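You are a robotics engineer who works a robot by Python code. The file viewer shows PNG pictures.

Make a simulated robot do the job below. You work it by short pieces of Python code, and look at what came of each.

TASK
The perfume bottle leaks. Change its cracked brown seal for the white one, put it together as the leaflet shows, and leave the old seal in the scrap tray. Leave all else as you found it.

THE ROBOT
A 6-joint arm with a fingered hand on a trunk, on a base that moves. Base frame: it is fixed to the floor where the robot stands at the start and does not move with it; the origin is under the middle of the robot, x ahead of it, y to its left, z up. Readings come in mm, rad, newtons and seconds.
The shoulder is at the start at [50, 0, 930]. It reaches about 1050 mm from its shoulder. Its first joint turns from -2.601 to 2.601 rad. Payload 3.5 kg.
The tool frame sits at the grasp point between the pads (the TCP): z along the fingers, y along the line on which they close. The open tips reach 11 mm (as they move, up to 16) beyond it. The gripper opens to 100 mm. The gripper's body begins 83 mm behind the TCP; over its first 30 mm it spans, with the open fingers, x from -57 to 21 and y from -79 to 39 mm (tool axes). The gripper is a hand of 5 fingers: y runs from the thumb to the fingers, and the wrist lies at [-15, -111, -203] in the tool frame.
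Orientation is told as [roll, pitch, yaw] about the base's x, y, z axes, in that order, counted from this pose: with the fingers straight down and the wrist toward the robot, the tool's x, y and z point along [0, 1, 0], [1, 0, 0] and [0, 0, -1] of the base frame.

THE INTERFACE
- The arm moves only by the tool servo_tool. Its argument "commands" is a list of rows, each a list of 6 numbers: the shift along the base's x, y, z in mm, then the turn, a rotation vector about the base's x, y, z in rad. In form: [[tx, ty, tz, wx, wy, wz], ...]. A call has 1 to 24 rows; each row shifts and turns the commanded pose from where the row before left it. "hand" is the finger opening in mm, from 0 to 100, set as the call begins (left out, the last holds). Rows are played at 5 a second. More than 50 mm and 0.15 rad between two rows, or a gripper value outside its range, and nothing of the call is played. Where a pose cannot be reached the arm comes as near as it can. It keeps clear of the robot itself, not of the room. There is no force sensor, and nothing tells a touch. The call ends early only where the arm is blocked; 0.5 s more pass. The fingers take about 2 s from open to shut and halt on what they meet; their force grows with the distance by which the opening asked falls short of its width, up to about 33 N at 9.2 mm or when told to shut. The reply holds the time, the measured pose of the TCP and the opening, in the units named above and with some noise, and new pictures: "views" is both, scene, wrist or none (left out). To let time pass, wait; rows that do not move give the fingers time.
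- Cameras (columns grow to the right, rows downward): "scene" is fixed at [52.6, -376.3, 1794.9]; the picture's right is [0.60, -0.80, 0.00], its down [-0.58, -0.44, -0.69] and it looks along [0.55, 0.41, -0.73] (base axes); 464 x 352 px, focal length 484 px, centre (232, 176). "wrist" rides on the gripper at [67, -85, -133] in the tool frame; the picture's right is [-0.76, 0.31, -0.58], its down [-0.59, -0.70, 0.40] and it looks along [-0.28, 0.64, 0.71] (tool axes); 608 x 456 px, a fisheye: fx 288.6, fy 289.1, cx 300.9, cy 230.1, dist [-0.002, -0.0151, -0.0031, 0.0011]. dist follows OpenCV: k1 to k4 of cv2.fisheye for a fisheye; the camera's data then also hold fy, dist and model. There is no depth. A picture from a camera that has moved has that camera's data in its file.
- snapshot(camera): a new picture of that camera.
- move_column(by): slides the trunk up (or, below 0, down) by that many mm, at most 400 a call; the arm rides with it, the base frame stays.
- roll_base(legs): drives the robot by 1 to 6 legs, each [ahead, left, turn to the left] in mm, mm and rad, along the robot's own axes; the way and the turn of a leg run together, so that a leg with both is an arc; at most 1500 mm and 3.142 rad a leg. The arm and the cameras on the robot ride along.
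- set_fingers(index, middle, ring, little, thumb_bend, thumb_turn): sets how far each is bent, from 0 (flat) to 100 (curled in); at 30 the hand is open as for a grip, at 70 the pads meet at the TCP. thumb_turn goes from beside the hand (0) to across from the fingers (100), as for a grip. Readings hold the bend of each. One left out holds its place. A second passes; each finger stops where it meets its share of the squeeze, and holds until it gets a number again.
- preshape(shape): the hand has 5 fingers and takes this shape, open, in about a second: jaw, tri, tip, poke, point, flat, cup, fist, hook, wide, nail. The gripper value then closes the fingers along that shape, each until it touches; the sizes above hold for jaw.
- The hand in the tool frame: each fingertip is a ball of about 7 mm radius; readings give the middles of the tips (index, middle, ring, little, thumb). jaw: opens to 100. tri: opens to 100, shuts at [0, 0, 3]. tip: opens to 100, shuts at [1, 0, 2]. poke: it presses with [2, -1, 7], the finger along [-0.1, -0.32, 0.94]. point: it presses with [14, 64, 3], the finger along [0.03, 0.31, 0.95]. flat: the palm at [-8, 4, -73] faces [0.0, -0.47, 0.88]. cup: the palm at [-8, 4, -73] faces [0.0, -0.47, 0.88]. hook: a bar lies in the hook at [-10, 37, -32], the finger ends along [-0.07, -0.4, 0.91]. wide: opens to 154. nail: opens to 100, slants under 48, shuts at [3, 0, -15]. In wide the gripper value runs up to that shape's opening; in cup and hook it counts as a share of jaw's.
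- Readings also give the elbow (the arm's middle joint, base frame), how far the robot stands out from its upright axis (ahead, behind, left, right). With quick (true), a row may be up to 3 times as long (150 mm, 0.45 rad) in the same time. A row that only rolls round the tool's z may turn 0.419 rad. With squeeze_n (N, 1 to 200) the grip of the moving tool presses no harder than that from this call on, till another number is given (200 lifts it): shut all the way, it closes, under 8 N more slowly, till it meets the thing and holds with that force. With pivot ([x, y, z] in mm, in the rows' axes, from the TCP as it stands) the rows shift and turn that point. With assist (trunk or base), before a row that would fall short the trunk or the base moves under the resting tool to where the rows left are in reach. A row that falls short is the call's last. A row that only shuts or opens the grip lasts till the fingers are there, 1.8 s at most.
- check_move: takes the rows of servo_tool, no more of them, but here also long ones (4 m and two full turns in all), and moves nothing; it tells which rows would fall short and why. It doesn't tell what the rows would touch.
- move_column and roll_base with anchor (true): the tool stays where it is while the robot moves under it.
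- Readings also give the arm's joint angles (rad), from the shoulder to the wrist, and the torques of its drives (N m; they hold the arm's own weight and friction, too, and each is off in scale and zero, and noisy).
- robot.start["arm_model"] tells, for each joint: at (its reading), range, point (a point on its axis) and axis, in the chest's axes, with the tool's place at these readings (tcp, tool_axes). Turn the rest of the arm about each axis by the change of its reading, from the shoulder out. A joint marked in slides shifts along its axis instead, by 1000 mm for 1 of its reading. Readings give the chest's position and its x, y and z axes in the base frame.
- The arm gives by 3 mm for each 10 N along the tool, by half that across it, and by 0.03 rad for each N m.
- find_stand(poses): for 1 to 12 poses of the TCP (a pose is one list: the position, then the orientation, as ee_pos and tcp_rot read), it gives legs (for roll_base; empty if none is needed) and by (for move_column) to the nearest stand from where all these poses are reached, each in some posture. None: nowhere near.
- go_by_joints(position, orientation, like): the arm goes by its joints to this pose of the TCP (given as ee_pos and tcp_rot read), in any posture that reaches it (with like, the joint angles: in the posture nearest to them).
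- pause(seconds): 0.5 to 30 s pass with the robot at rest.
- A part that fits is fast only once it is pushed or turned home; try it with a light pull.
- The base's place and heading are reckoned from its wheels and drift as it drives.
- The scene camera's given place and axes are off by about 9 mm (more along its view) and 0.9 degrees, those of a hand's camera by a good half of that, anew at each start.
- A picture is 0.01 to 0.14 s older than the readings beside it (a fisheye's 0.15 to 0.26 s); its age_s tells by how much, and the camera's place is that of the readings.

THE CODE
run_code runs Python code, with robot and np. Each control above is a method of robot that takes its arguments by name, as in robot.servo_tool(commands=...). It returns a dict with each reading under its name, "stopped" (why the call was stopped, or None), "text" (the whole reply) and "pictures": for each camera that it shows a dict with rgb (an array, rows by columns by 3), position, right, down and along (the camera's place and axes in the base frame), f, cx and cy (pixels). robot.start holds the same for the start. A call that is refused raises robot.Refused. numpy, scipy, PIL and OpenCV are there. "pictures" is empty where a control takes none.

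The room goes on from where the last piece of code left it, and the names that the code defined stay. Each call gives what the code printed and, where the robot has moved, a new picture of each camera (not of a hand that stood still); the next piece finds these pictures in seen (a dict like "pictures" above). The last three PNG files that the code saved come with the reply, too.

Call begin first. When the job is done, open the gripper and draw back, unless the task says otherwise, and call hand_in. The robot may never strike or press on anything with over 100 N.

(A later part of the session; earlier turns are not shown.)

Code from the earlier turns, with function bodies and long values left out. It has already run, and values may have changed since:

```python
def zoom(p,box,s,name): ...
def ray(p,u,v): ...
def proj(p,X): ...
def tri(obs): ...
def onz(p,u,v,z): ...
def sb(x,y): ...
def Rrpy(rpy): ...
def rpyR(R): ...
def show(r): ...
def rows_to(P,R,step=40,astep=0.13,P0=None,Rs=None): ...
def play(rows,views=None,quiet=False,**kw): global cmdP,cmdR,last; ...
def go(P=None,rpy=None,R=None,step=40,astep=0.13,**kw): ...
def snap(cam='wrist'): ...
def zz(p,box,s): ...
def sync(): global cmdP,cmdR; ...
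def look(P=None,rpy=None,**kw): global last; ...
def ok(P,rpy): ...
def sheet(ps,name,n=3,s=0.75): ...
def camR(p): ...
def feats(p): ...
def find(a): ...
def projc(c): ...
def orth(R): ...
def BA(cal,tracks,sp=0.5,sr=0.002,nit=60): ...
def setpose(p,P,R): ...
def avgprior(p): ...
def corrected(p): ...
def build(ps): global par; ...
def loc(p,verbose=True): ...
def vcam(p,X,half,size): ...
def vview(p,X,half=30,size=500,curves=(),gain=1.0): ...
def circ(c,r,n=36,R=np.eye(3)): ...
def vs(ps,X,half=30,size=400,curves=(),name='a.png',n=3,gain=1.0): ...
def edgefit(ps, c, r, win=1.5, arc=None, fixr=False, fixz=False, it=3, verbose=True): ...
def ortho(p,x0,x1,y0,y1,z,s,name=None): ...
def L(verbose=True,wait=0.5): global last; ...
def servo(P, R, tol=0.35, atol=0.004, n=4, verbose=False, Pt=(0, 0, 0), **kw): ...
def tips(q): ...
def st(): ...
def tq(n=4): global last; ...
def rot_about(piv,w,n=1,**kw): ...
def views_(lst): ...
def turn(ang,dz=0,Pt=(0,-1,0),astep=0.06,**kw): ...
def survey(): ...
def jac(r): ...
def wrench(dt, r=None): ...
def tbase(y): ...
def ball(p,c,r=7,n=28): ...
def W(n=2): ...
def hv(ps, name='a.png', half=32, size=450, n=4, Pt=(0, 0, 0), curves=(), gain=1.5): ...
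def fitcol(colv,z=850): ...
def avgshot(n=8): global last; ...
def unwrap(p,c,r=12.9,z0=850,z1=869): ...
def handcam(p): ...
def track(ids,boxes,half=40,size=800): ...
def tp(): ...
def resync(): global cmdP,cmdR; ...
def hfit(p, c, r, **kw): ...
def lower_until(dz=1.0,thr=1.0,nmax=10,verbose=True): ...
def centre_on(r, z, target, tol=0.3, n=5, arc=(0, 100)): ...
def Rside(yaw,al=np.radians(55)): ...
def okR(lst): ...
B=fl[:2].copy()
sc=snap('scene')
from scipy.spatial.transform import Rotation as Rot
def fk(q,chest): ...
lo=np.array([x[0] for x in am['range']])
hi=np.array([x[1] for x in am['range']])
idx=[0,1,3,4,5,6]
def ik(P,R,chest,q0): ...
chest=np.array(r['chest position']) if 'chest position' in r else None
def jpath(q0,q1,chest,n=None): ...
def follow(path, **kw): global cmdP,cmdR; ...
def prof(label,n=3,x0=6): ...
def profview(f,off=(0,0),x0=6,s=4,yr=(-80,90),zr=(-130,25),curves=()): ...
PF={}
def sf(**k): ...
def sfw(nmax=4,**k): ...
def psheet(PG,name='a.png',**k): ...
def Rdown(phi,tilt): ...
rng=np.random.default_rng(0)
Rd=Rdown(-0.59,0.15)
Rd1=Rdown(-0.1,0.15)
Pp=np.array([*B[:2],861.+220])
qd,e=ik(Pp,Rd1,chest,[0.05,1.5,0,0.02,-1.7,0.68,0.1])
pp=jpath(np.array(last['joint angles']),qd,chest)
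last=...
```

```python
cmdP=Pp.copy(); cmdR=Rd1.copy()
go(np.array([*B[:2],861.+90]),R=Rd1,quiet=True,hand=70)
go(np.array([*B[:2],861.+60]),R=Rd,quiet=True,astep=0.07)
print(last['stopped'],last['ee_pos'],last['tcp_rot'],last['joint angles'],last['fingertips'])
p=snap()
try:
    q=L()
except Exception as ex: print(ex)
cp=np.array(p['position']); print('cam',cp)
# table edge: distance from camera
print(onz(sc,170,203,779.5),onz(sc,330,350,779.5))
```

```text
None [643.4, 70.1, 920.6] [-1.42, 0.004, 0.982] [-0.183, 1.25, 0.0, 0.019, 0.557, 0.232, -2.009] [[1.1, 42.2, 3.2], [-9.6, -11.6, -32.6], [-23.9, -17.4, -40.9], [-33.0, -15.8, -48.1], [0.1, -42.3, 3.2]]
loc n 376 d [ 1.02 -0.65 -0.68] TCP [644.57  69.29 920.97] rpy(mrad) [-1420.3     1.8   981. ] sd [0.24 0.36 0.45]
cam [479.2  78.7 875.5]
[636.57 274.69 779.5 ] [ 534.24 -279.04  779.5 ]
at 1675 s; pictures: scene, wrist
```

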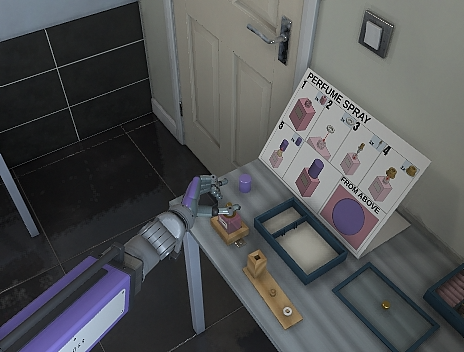

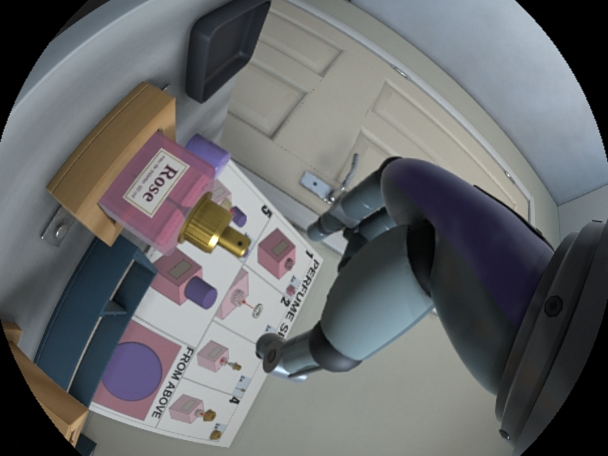

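```python
pa=avgshot(8)
print(pa.keys())
C=np.array([B[0],B[1],861.])
cur=[circ([B[0],B[1],851],16.9),circ([B[0],B[1],868],12.8),circ([B[0],B[1],884],6.3)]
vs([pa,pa],C+[0,0,3],half=30,size=750,curves=(),name='a.png',n=2,gain=1.5)
vs([pa],C+[0,0,3],half=30,size=750,curves=cur,name='b.png',n=1,gain=1.5)
print(B)
```

```text
noise 1.3422903884296644
loc n 372 d [ 0.9  -0.75 -0.43] TCP [644.47  69.21 921.15] rpy(mrad) [-1419.8     1.8   981.2] sd [0.23 0.36 0.4 ]
dict_keys(['position', 'right', 'down', 'along', 'f', 'cx', 'cy', 'fy', 'dist', 'model', 'age_s', 'rgb', 'ee_pos', 'tcp_rot', 'fingertips', 'finger_gap', 'joint angles', 'flt', 'F', 'R', 'P'])
[643.76  69.55]
at 1679 s; pictures: scene, wrist, a.png, b.png
```

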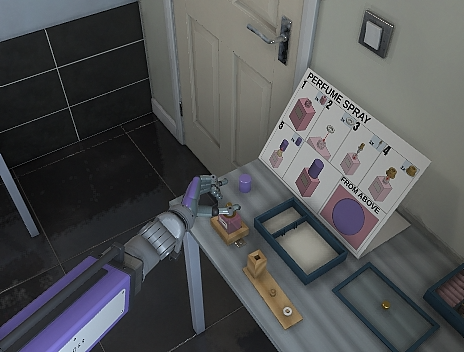

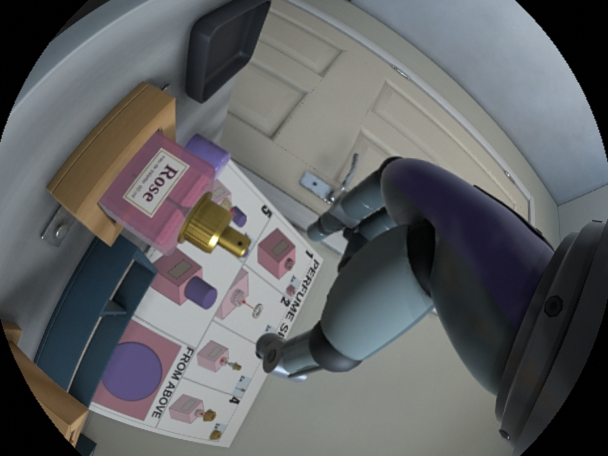

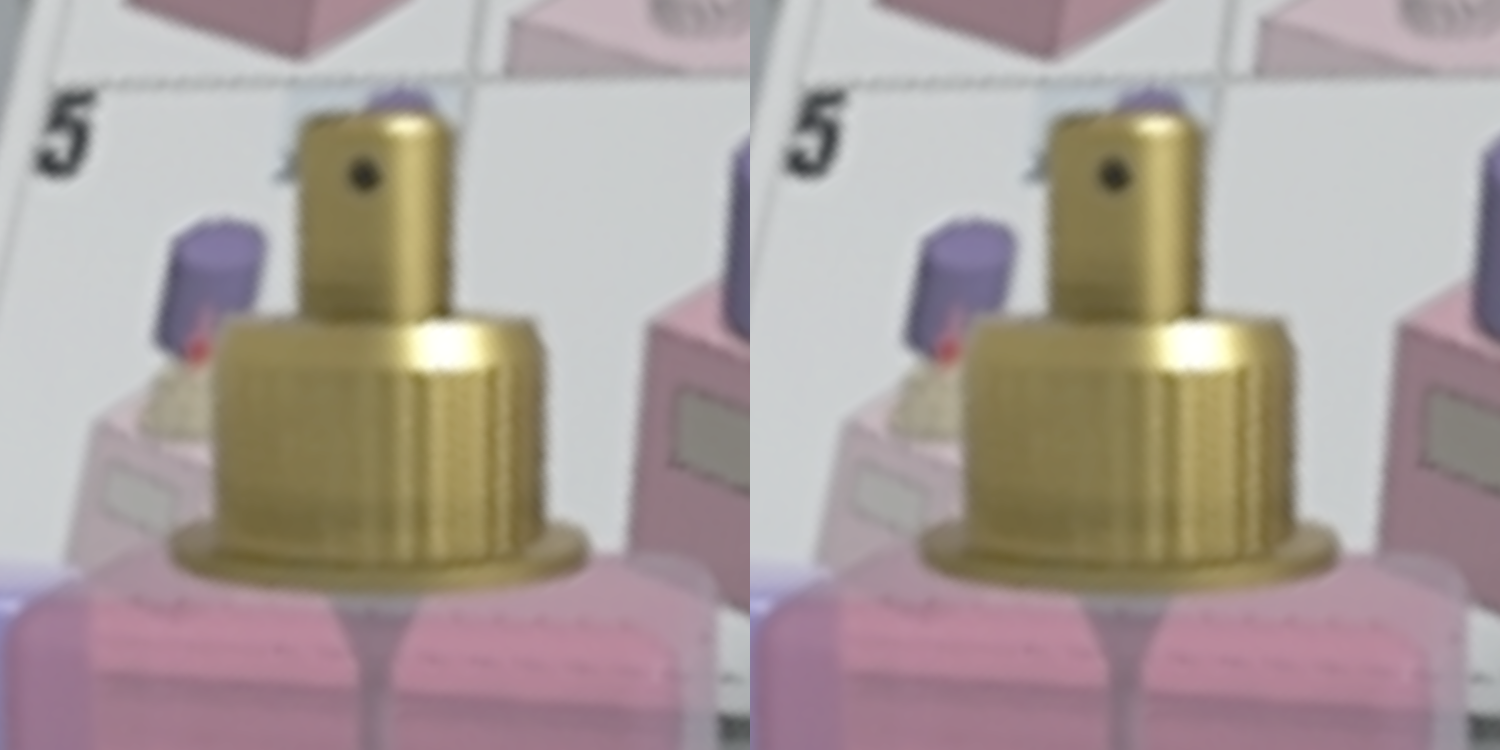

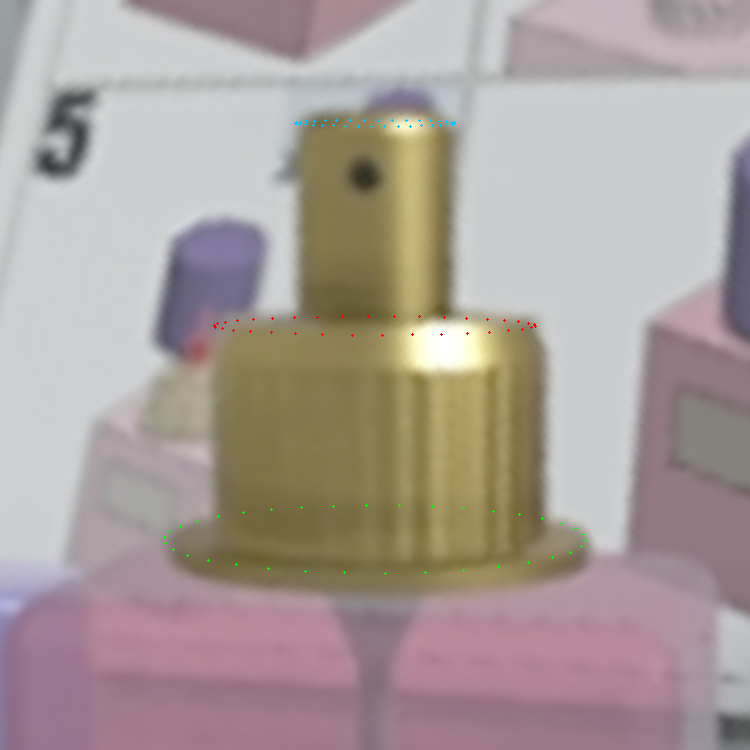

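```python
print(PF['tip26']['tips'])
Bc=np.array([643.7,69.2,860.0]); PT=np.array([0.5,-0.8,1.2])
Pg=Bc-Rd@PT
go(Pg+[0,0,25],R=Rd,quiet=True,step=15,hand=60)
q=L()
go(Pg+[0,0,6],R=Rd,quiet=True,step=8)
q=servo(Pg,Rd,tol=0.35,verbose=True)
q=L()
print(last['fingertips'],last['joint angles'])
tw=[q['P']+q['R']@np.array(t) for t in q['fingertips']]
print(np.round(tw,1))
vs([q],Bc,half=50,size=800,curves=[circ([*Bc[:2],860],13.2)],name='a.png',n=1,gain=1.5)
```

```text
[[  0.   18.5   4.5]
 [ -9.3 -12.1 -31.9]
 [-23.6 -17.3 -41.2]
 [-33.5 -16.2 -49.3]
 [  0.5 -21.3   2.9]]
loc n 233 d [ 1.02 -0.51 -0.33] TCP [644.11  70.39 885.76] rpy(mrad) [-1418.4     2.4   981.3] sd [0.29 0.38 0.41]
loc n 157 d [ 0.89 -0.21 -0.32] TCP [643.66  70.26 867.33] rpy(mrad) [-1418.9     2.4   981.6] sd [0.37 0.37 0.41]
loc n 157 d [ 0.99 -0.77 -0.02] TCP [644.17  71.09 860.66] rpy(mrad) [-1420.7    -5.6   981.4] sd [0.41 0.42 0.26]
loc n 155 d [ 0.22 -0.08  0.09] TCP [643.19  69.96 860.4 ] rpy(mrad) [-1419.2     2.6   982.2] sd [0.39 0.4  0.41]
loc n 152 d [ 0.6  -0.   -0.19] TCP [643.54  69.96 860.2 ] rpy(mrad) [-1419.8     2.6   981.5] sd [0.43 0.4  0.45]
loc n 159 d [ 0.38 -0.74 -0.02] TCP [643.66  70.23 860.97] rpy(mrad) [-1421.     -3.7   980.5] sd [0.41 0.49 0.41]
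servo it 4 err [-0.44  0.26 -0.3 ] ang mrad [-2.91  2.23  0.27] TCP [643.66  70.23 860.97]
loc n 152 d [ 1.15 -0.64  0.61] TCP [643.56  70.45 861.54] rpy(mrad) [-1419.5    -2.6   979.8] sd [0.47 0.47 0.64]
[[0.0, 36.8, 3.6], [-8.9, -10.5, -31.9], [-23.9, -17.4, -40.9], [-33.1, -16.2, -48.4], [-0.5, -38.3, 3.5]] [-0.187, 1.136, 0.0, 0.04, 0.38, 0.339, -1.824]
[[667.   99.  861.1]
 [612.6  78.5 875.1]
 [603.2  76.5 891.3]
 [598.9  80.8 901.5]
 [625.2  36.7 861.4]]
at 1686 s; pictures: scene, wrist, a.png
```

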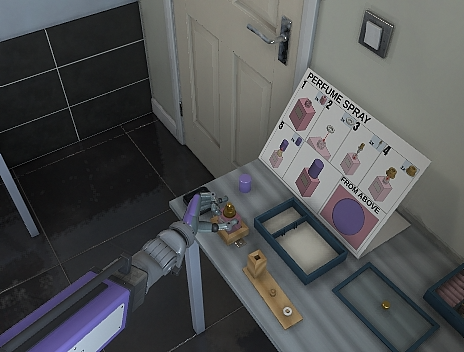

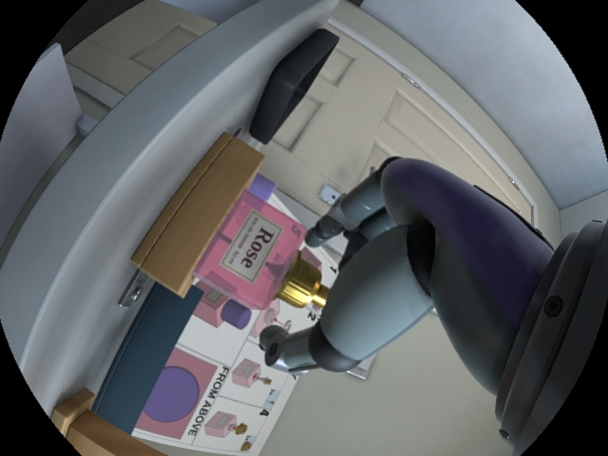

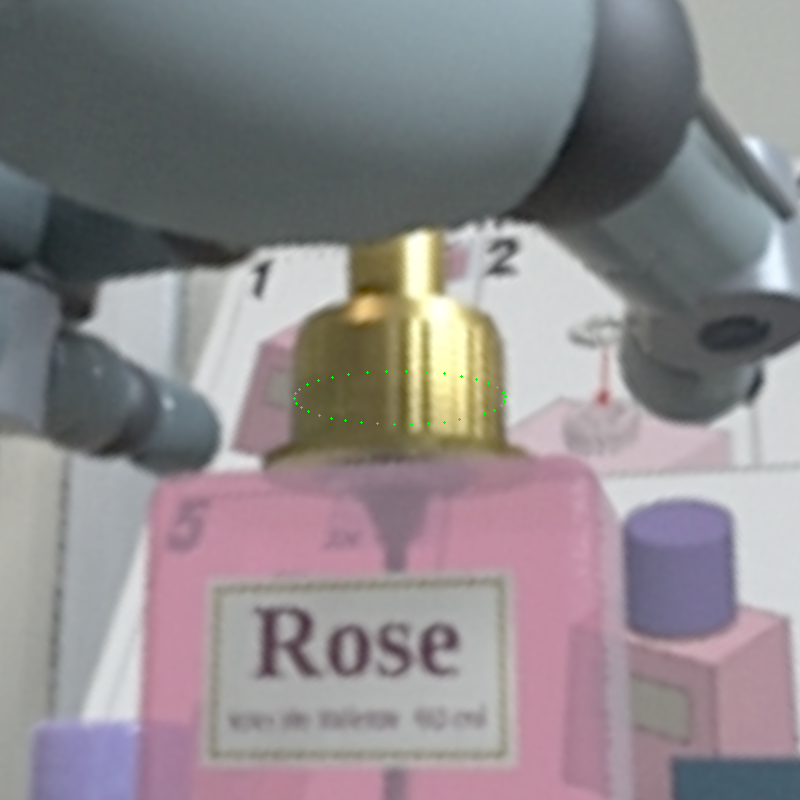

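```python
def jac(q,chest,pt):
    P0,R0,_=fk(q,chest); J=np.zeros((6,7))
    loc_=R0.T@(pt-P0)
    for i in idx:
        q2=q.copy(); q2[i]+=1e-5
        P,R,_=fk(q2,chest)
        J[:3,i]=((P+R@loc_)-pt)/1e-5/1000; J[3:,i]=Rot.from_matrix(R@R0.T).as_rotvec()/1e-5
    return J
def rd(n=3):
    T=[];Q=[]
    for i in range(n):
        r=robot.pause(seconds=0.5); T.append(r['joint torques']); Q.append(r['joint angles'])
    return dict(t=np.mean(T,0),q=np.mean(Q,0),tips=np.array(r['fingertips']),gap=r['finger_gap'],P=np.array(r['ee_pos']),R=Rrpy(r['tcp_rot']),ch=np.array(r['chest position']))
def wr(a,b,pt):
    J=jac(a['q'],a['ch'],pt)[:,idx]
    return np.linalg.solve(J.T,(a['t']-b['t'])[idx])
cmdP=cmdP-0.5*Rd[:,2]; play([list(np.r_[-0.5*Rd[:,2],0,0,0])],quiet=True) if False else None
cmdP=cmdP+0.5*Rd[:,2]; go(cmdP-0.5*Rd[:,2],R=cmdR,quiet=True)
P00,R00=cmdP.copy(),cmdR.copy()
def setang(a,**kw):
    Rz=Rot.from_rotvec([0,0,a]).as_matrix()
    return follow([(Bc+Rz@(P00-Bc),Rz@R00)],**kw)
angs=np.arange(0,0.71,0.05); base=[]
setang(-0.05)
for a in angs:
    setang(a); base.append(rd(3)); b=base[-1]
    print(round(a,2),b['t'].round(2),(b['P']+b['R']@PT).round(1),last['stopped'])
print(last['joint angles'])
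```

```text
0.0 [  0.25  13.59  -0.35 -12.63  -0.19   1.09   0.01] [642.2  70.4 861.1] None
0.05 [  0.44  13.66  -0.58 -12.37  -0.03   1.1    0.02] [642.3  69.9 861.3] None
0.1 [  0.27  13.6   -0.21 -12.59   0.05   1.15   0.01] [642.7  69.4 861.3] None
0.15 [  0.32  13.34  -0.35 -12.75   0.08   1.08   0.04] [642.5  69.9 860.4] None
0.2 [  0.25  13.77  -0.25 -12.65   0.16   1.02  -0.01] [642.4  69.4 860.6] None
0.25 [  0.03  13.6   -0.3  -12.38   0.28   1.     0.03] [641.7  69.5 861.2] None
0.3 [  0.31  13.41  -0.27 -12.7    0.35   0.87   0.03] [641.5  68.9 861.4] None
0.35 [  0.38  13.63  -0.5  -12.49   0.42   0.78   0.01] [642.6  68.4 860. ] None
0.4 [  0.14  13.49  -0.25 -12.47   0.5    0.69   0.01] [642.6  68.4 860.1] None
0.45 [ -0.03  13.68  -0.17 -12.6    0.53   0.57   0.03] [641.1  69.  860.9] None
0.5 [  0.47  13.59  -0.63 -12.27   0.57   0.59   0.02] [642.1  69.7 859.4] None
0.55 [  0.38  13.92  -0.47 -12.22   0.65   0.55  -0.  ] [640.8  67.6 859.6] None
0.6 [  0.35  13.47  -0.41 -11.92   0.68   0.5    0.02] [641.2  67.5 859.8] None
0.65 [  0.43  14.08  -0.5  -12.01   0.8    0.48   0.02] [642.   67.4 861.9] None
0.7 [  0.72  14.15  -0.32 -11.84   0.82   0.47   0.03] [641.8  67.1 862.2] None
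[0.126, 1.164, 0.0, 0.072, -1.384, 0.895, -0.342]
at 1720 s; pictures: scene, wrist
```

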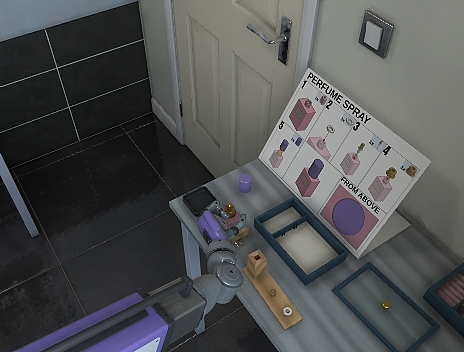

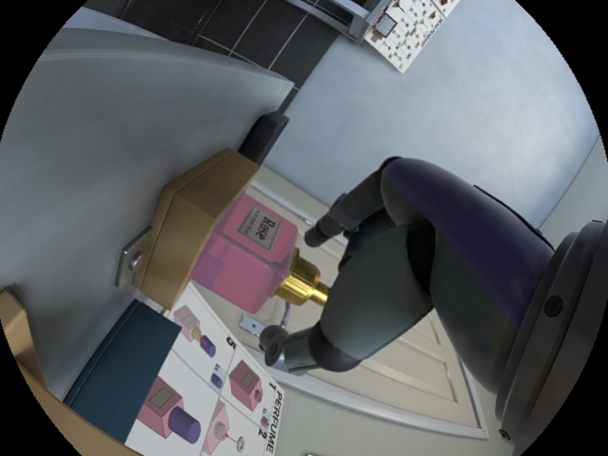

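```python
setang(0.3); setang(-0.05); setang(0.0)
q=L(); print('collar in tool',q['R'].T@(Bc-q['P']))
b0=rd(4)
hs=[]
play([[0]*6]*6,quiet=True,hand=34); hs.append(snap()); print(last['finger_gap'],last['fingertips'][0],last['fingertips'][4])
for s in [6,14]:
    play([[0]*6]*10,quiet=True,hand=0,squeeze_n=s); a=rd(3); hs.append(snap())
    print(s,a['gap'],a['tips'][[0,4]].tolist(),wr(a,b0,Bc).round(2))
vs(hs,Bc,half=35,size=520,name='a.png',n=3,gain=1.5)
```

```text
loc n 158 d [ 0.17 -1.09 -0.99] TCP [642.03  70.61 860.51] rpy(mrad) [-1429.4     0.    980.7] sd [0.41 0.49 0.54]
collar in tool [ 0.19 -0.24  2.22]
33.6 [-0.5, 25.0, 3.8] [0.4, -24.7, 3.3]
6 20.9 [[0.0, 15.9, 2.6], [-0.2, -21.1, 2.7]] [-0.12  0.16 -0.05 -0.09  0.08 -0.2 ]
14 18.4 [[1.1, 14.7, 2.5], [0.7, -19.9, 2.5]] [-1.06 -0.99 -1.26 -0.01 -0.    0.01]
at 1735 s; pictures: scene, wrist, a.png
```

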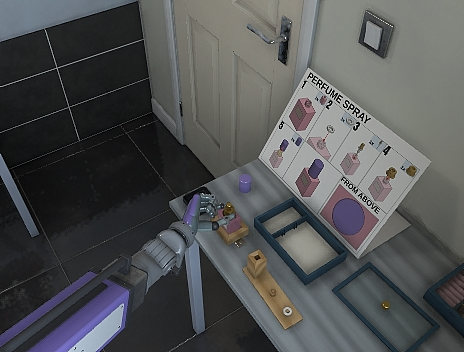

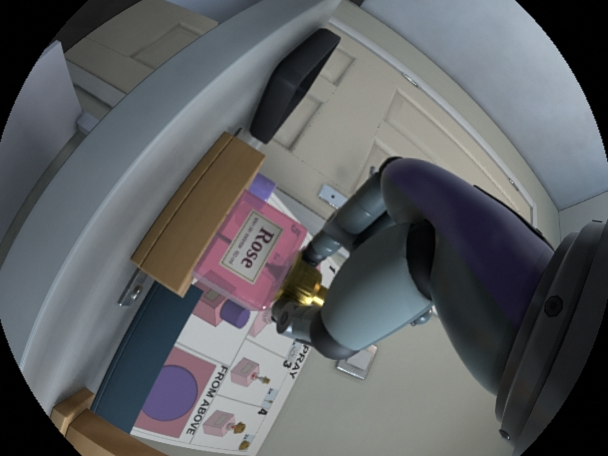

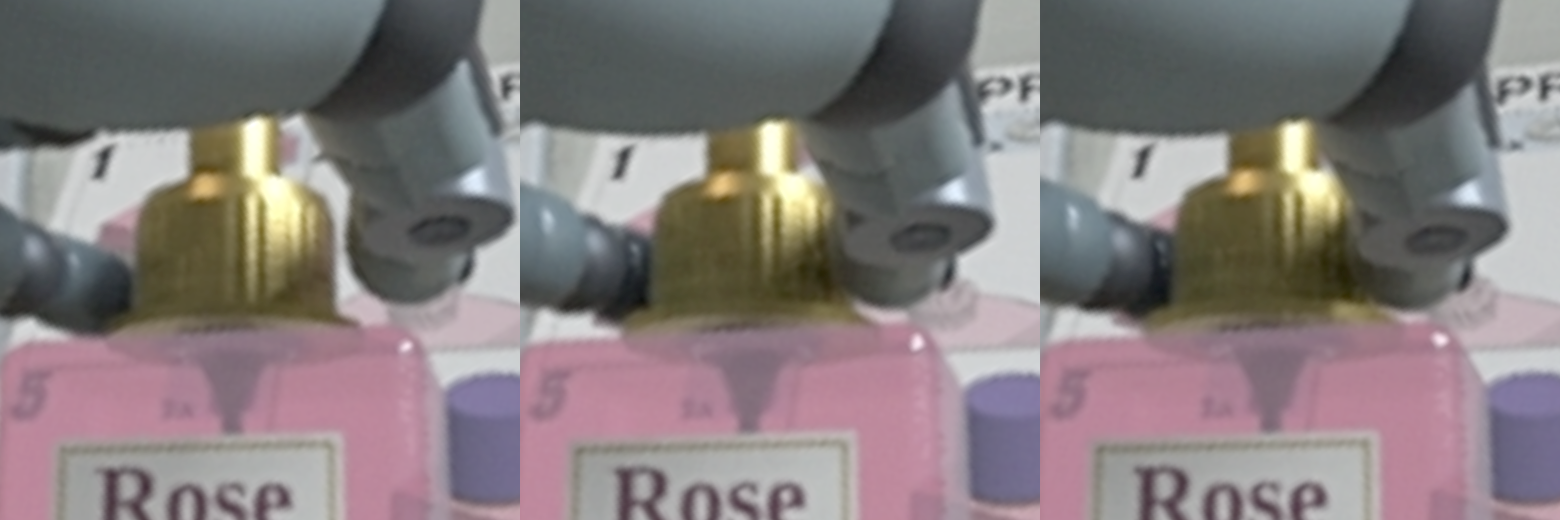

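```python
hs=[hs[-1]]
for s in [20,26,33]:
    play([[0]*6]*6,quiet=True,hand=0,squeeze_n=s); a=rd(3); hs.append(snap())
    w=wr(a,b0,Bc)
    print(s,a['gap'],a['tips'][[0,4]].tolist(),w.round(2))
    if np.linalg.norm(w[:3])>6 or a['gap']<12: break
vs(hs,Bc,half=35,size=400,name='a.png',n=4,gain=1.5)
```

```text
20 18.4 [[1.6, 14.8, 2.5], [0.0, -19.4, 3.3]] [-1.1   1.66 -2.58 -0.12  0.02 -0.27]
26 15.4 [[1.2, 14.7, 2.7], [1.4, -19.2, 3.3]] [-0.75  1.   -1.85 -0.06  0.06 -0.19]
33 15.3 [[1.2, 14.7, 2.7], [-0.8, -18.0, 3.4]] [-0.69  1.76 -1.81 -0.02 -0.01 -0.14]
at 1744 s; pictures: scene, wrist, a.png
```

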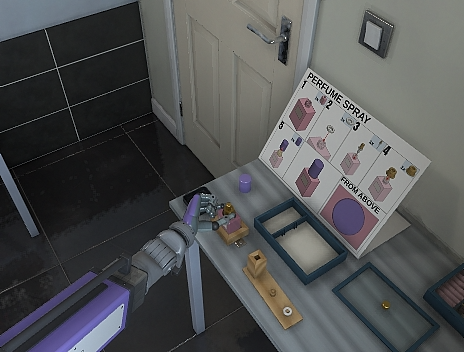

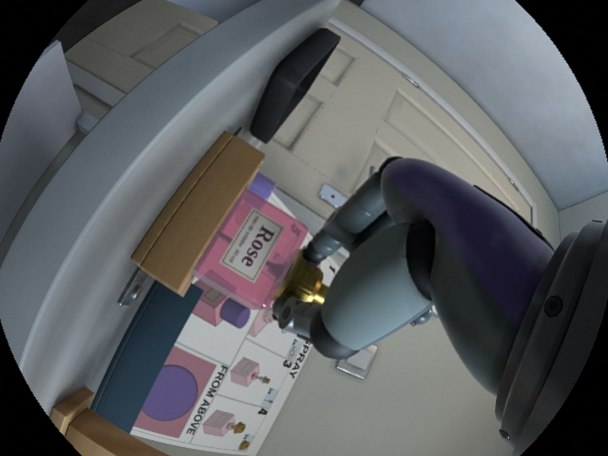

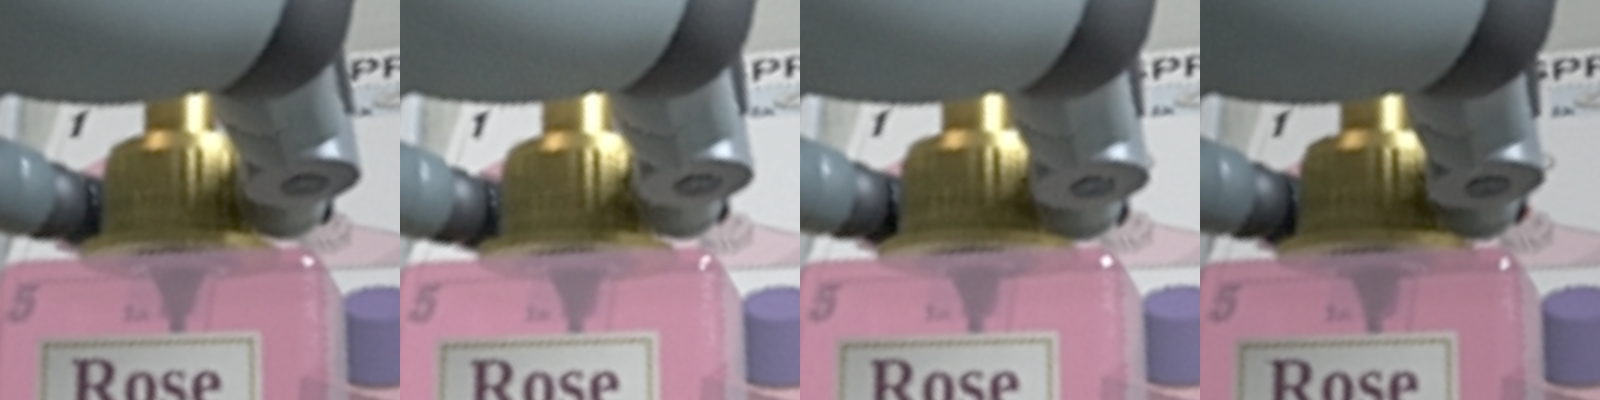

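```python
hs=[]; recs=[]
for i,a_ in enumerate(angs[1:9],1):
    setang(a_); a=rd(3); p=snap(); hs.append(p); recs.append(a)
    w=wr(a,base[i],Bc)
    print(round(a_,2),a['gap'],a['tips'][[0,4]].tolist(),w.round(2),round(rpyR(a['R'])[2]-rpyR(base[i]['R'])[2],3))
    if np.linalg.norm(w[:3])>8 or a['gap']<11: break
vs(hs,Bc,half=35,size=400,name='a.png',n=4,gain=1.5)
```

```text
0.05 16.7 [[1.2, 14.7, 2.7], [1.0, -17.8, 1.8]] [-0.78  0.83 -1.33 -0.07 -0.1  -0.08] -0.004
0.1 17.3 [[0.2, 15.6, 3.1], [0.3, -17.2, 2.0]] [-0.95  1.01 -2.51  0.03 -0.02  0.21] -0.009
0.15 18.1 [[-0.3, 17.0, 3.7], [0.2, -15.9, 2.1]] [-0.53  2.95 -0.66 -0.07 -0.08 -0.25] -0.007
0.2 18.1 [[-0.3, 17.0, 3.7], [0.2, -15.9, 2.1]] [-1.    2.74 -2.55  0.01 -0.1  -0.04] -0.008
0.25 18.3 [[0.3, 17.3, 5.0], [0.2, -15.9, 2.1]] [-1.21 -0.24 -2.75  0.04  0.11  0.59] -0.008
0.3 18.4 [[0.3, 17.3, 5.0], [0.2, -15.9, 2.1]] [-0.14  1.78  1.31 -0.07  0.37  0.24] -0.005
0.35 18.9 [[0.3, 17.3, 5.0], [0.1, -15.6, 1.9]] [-1.08  1.64  0.05 -0.05  0.05  0.11] -0.01
0.4 17.7 [[0.8, 11.8, 2.9], [-0.5, -14.6, 2.0]] [-2.85 -1.29 -1.97 -0.05 -0.2   0.02] 0.0
at 1761 s; pictures: scene, wrist, a.png
```

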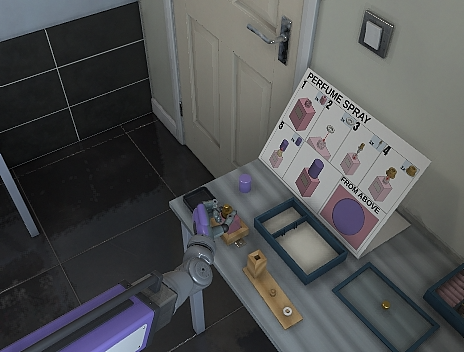

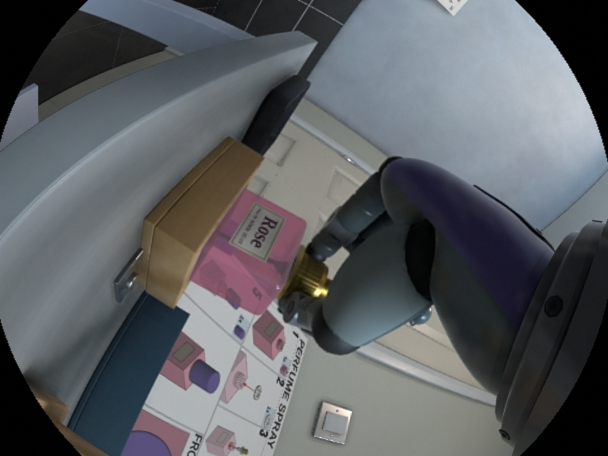

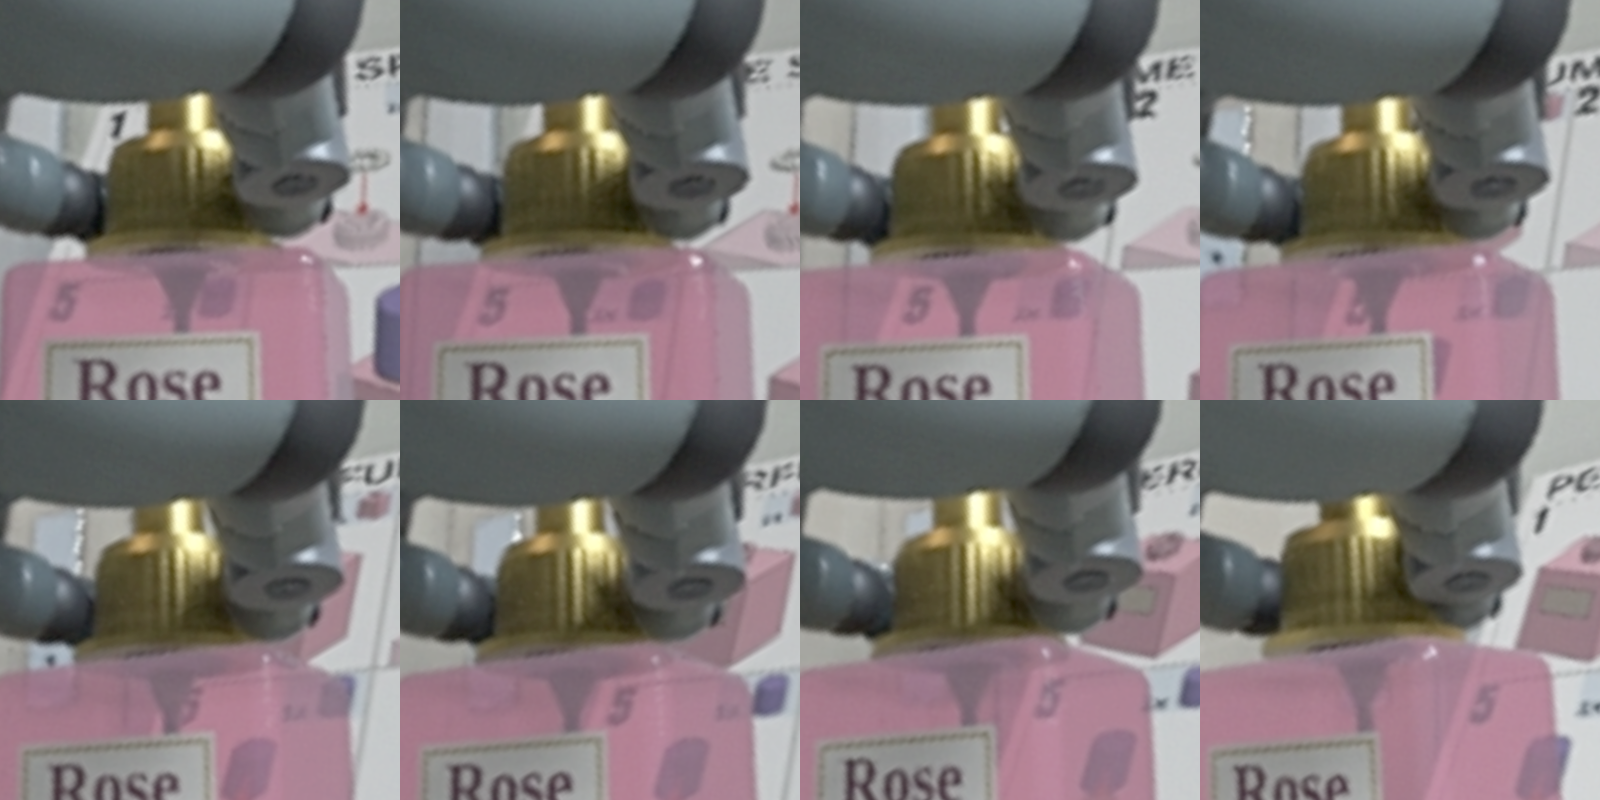

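```python
play([[0]*6]*4,quiet=True,hand=0,squeeze_n=12)
play([[0]*6]*4,quiet=True,hand=24,squeeze_n=5)
play([[0]*6]*6,quiet=True,hand=60)
a=rd(2); print(wr(a,base[8],Bc).round(2))
p1=snap()
setang(0.0)
go(cmdP+[0,0,60],R=cmdR,quiet=True,step=20)
servo(pa['P'],pa['R'],tol=0.4)
pb=avgshot(8)
vs([pa,pb],C+[0,0,3],half=30,size=750,curves=(),name='a.png',n=2,gain=1.5)
```

```text
[-0.18 -0.94 -0.15  0.04  0.02  0.24]
servo it 4 err [ 0.4  -0.17  0.21] ang mrad [-2.66 -2.75  1.06] TCP [644.07  69.39 920.95]
noise 2.3729040864963205
loc n 393 d [ 0.54 -0.37 -1.64] TCP [644.04  69.49 920.97] rpy(mrad) [-1416.1     1.    979.9] sd [0.2  0.24 0.27]
at 1783 s; pictures: scene, wrist, a.png
```

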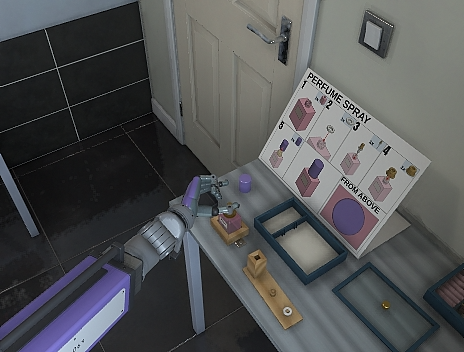

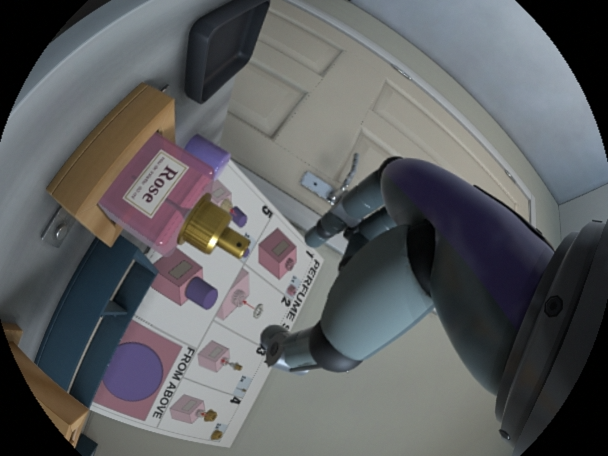

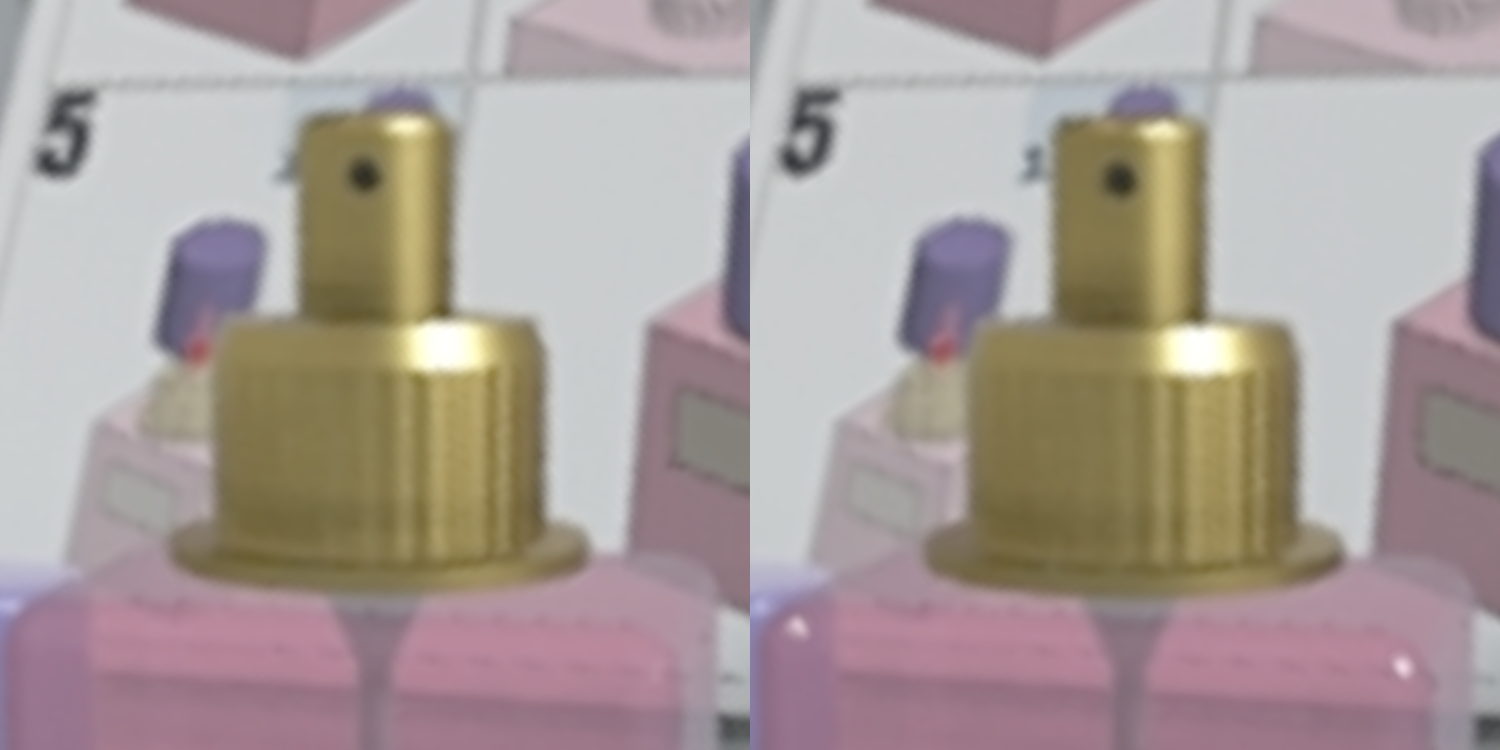

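```python
Pv0,Rv0=cmdP.copy(),cmdR.copy()
go(cmdP+[0,0,18],R=cmdR,quiet=True)
go(cmdP+[85,-8,0],R=cmdR,quiet=True,step=25)
pc1=avgshot(10); print(pc1['position'])
vs([pc1],C+[0,0,1],half=24,size=1000,curves=(),name='a.png',n=1,gain=1.5)
```

```text
noise 1.9337452865704245
loc n 440 d [ 0.37 -0.08 -1.4 ] TCP [729.16  62.05 940.04] rpy(mrad) [-1417.6     0.8   979.5] sd [0.12 0.1  0.22]
[564.85  69.97 896.57]
at 1790 s; pictures: scene, wrist, a.png
```

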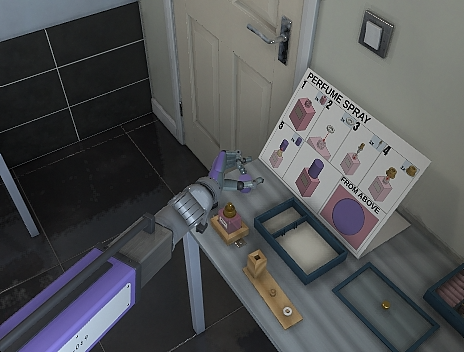

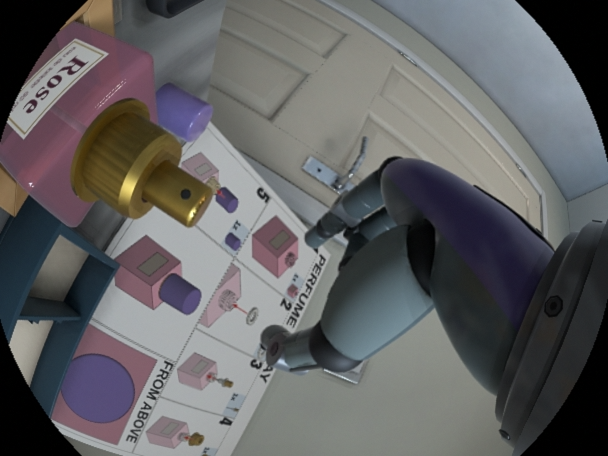

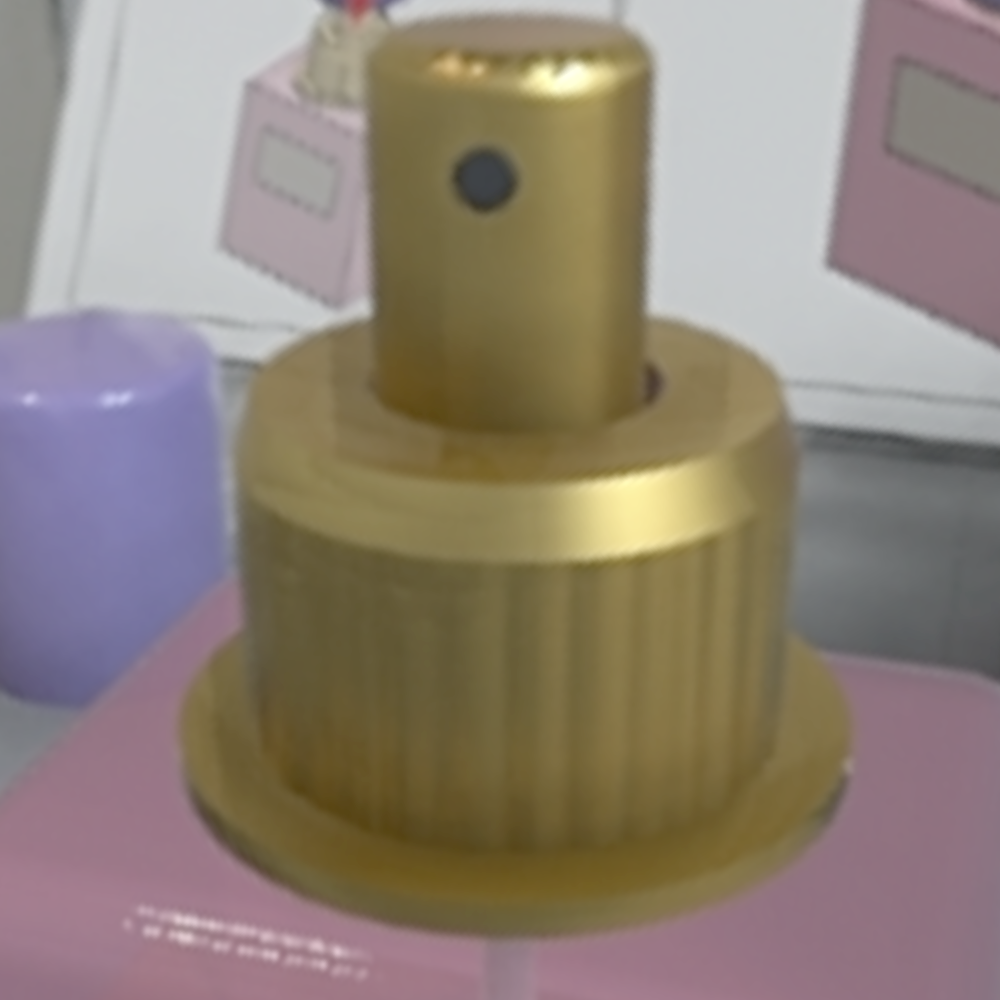

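```python
go(Pv0+[0,0,18],R=Rv0,quiet=True,step=25)
def place(z,phi=-0.59,tilt=0.15,PT_=np.array([0.5,-0.8,2.0]),hand=50):
    global Bc,P00,R00,PT
    Bc=np.array([643.7,69.0,z]); PT=PT_; R=Rdown(phi,tilt); Pg=Bc-R@PT
    if cmdP[2]>Pg[2]+20: go(Pg+[0,0,15],R=R,quiet=True,step=20,hand=hand)
    go(Pg,R=R,quiet=True,step=8,hand=hand)
    for i in range(3):
        qs=[L(verbose=False) for k in range(2)]
        e=np.mean([Bc-(q['P']+q['R']@PT) for q in qs],0)
        if np.linalg.norm(e)<0.5: break
        go(cmdP+e,R=cmdR,quiet=True)
    print('placed, err',e.round(2))
    P00,R00=cmdP.copy(),cmdR.copy()
def gapcurve(ss=(3,6,10,14,20,26,33)):
    hs=[]
    play([[0]*6]*5,quiet=True,hand=32)
    for s in ss:
        play([[0]*6]*(10 if s<8 else 5),quiet=True,hand=0,squeeze_n=s)
        rs=[robot.pause(seconds=0.5) for i in range(3)]
        T=np.mean([r['fingertips'] for r in rs],0); g=np.mean([r['finger_gap'] for r in rs])
        print(s,'gap',g.round(1),'dist',np.linalg.norm(T[0]-T[4]).round(1),T[0].round(1),T[4].round(1))
        hs.append(snap())
        if np.linalg.norm(T[0]-T[4])<24: break
    return hs
place(864.5)
hs=gapcurve()
vs(hs,Bc,half=30,size=400,name='a.png',n=4,gain=1.5)
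```

```text
placed, err [-0.2  -0.39 -0.2 ]
3 gap 22.2 dist 37.6 [ 0.4 16.9  3.5] [  0.1 -20.7   2.8]
6 gap 27.2 dist 37.6 [ 0.3 17.3  2.9] [  0.  -20.3   1.5]
10 gap 19.4 dist 35.9 [ 1.3 16.   3.2] [  0.4 -19.9   2.6]
14 gap 19.1 dist 35.6 [ 0.4 15.7  3.8] [  0.4 -19.9   2.6]
20 gap 21.0 dist 35.3 [ 0.  16.3  3.1] [  0.  -19.    3.3]
26 gap 18.2 dist 32.4 [ 0.7 14.6  2.5] [ -0.3 -17.8   1.8]
33 gap 18.8 dist 32.4 [ 0.7 14.6  2.5] [ -0.3 -17.8   1.8]
at 1826 s; pictures: scene, wrist, a.png
```

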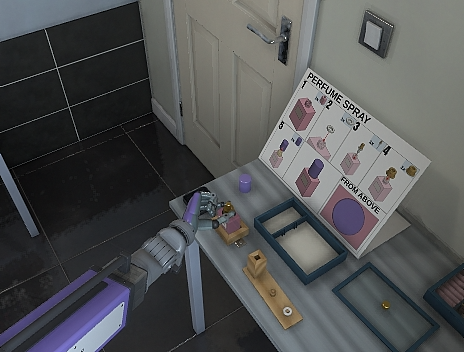

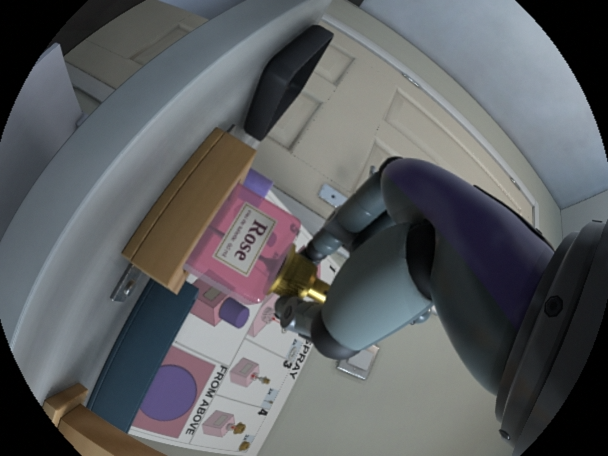

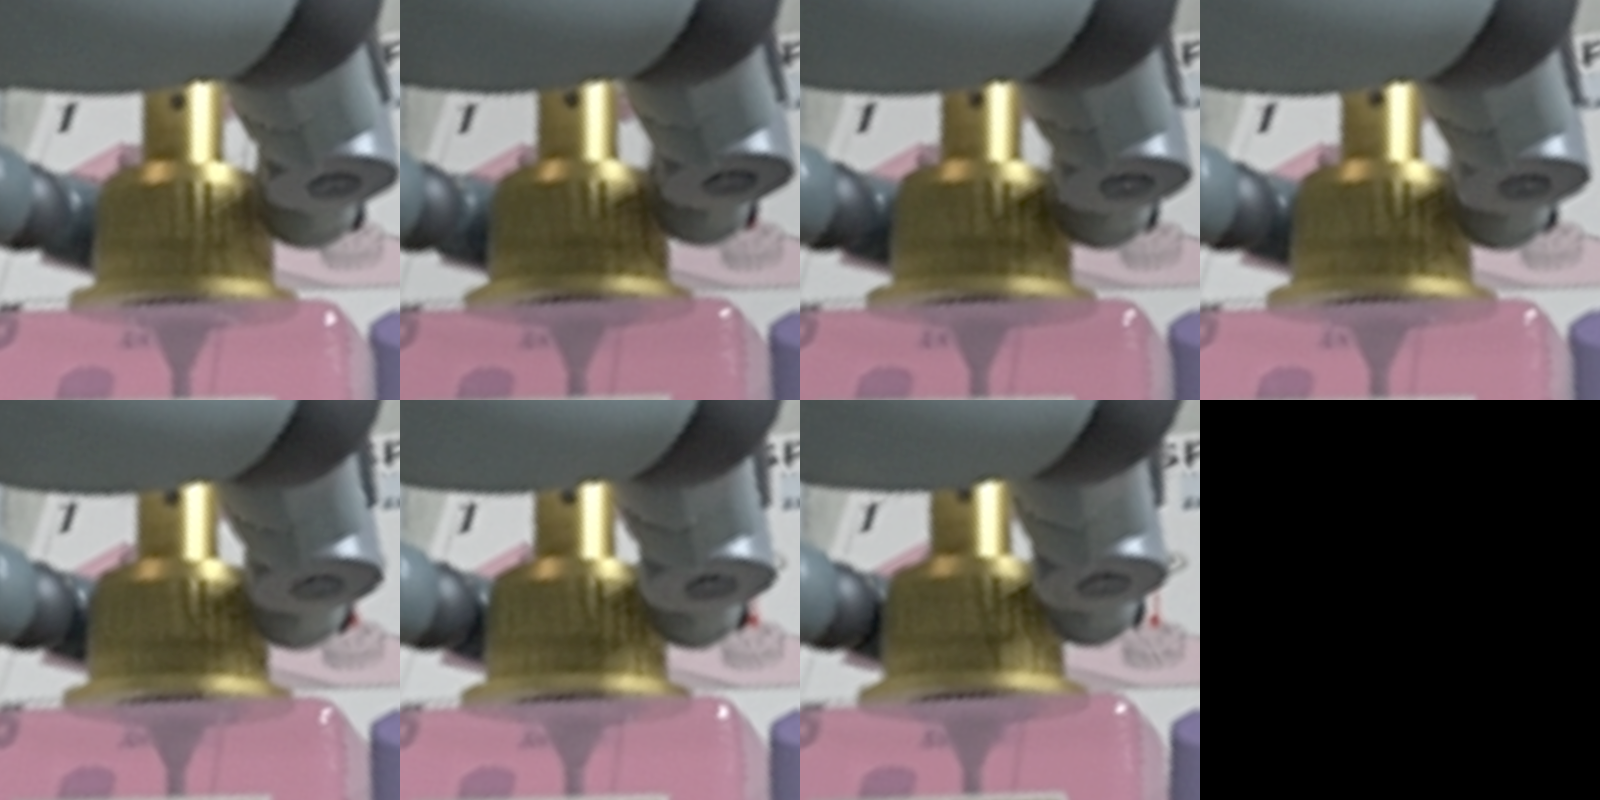

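```python
def tryturn(amax=0.5,da=0.05,n=2,lim=8):
    hs=[]
    for i in range(1,int(round(amax/da))+1):
        a_=i*da; setang(a_); a=rd(n); p=snap(); hs.append(p)
        j=int(min(round(a_/0.05),len(base)-1)); w=wr(a,base[j],Bc)
        d=np.linalg.norm(a['tips'][0]-a['tips'][4])
        print(round(a_,2),d.round(1),a['tips'][[0,4]].tolist(),w.round(2))
        if np.linalg.norm(w[:3])>lim or d<27.5: break
    return hs
hs=tryturn(0.6)
vs(hs,Bc,half=30,size=400,name='a.png',n=4,gain=1.5)
```

```text
0.05 33.3 [[0.7, 16.2, 3.5], [-1.3, -17.0, 1.9]] [-0.26  1.89 -2.32  0.04  0.04  0.19]
0.1 32.9 [[0.7, 16.2, 3.5], [0.1, -16.7, 1.8]] [-0.92  1.31 -2.91  0.25  0.08  0.96]
0.15 32.9 [[0.7, 16.2, 3.5], [0.1, -16.7, 1.8]] [ 0.18  2.97 -2.07  0.09  0.28  0.28]
0.2 32.9 [[0.7, 16.2, 3.5], [0.1, -16.7, 1.8]] [-1.1   2.18 -3.51  0.16 -0.01  0.54]
0.25 32.9 [[0.7, 16.2, 3.5], [0.1, -16.7, 1.8]] [-0.72  1.12 -3.18  0.04  0.3   0.58]
0.3 32.9 [[0.7, 16.2, 3.5], [0.1, -16.7, 1.8]] [-0.36  2.3  -3.6  -0.1   0.46  0.28]
0.35 33.2 [[-0.5, 16.4, 3.9], [0.1, -16.7, 1.8]] [-1.77  1.26 -4.52 -0.04  0.1   0.12]
0.4 33.2 [[-0.5, 16.4, 3.9], [0.1, -16.7, 1.8]] [-0.97  0.48 -4.26 -0.09  0.32  0.31]
0.45 33.2 [[-0.5, 16.4, 3.9], [0.1, -16.7, 1.8]] [-2.05  1.19 -6.3   0.14 -0.34  0.19]
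0.5 33.2 [[-0.5, 16.4, 3.9], [0.1, -16.7, 1.8]] [-2.82  1.26 -5.39  0.   -0.03  0.06]
0.55 33.4 [[0.0, 16.7, 2.4], [0.1, -16.7, 1.8]] [-2.93  0.53 -5.46  0.06 -0.04  0.18]
0.6 33.0 [[0.3, 16.3, 1.9], [0.1, -16.7, 1.8]] [-1.74  1.54 -3.18 -0.05  0.12  0.15]
at 1845 s; pictures: scene, wrist, a.png
```

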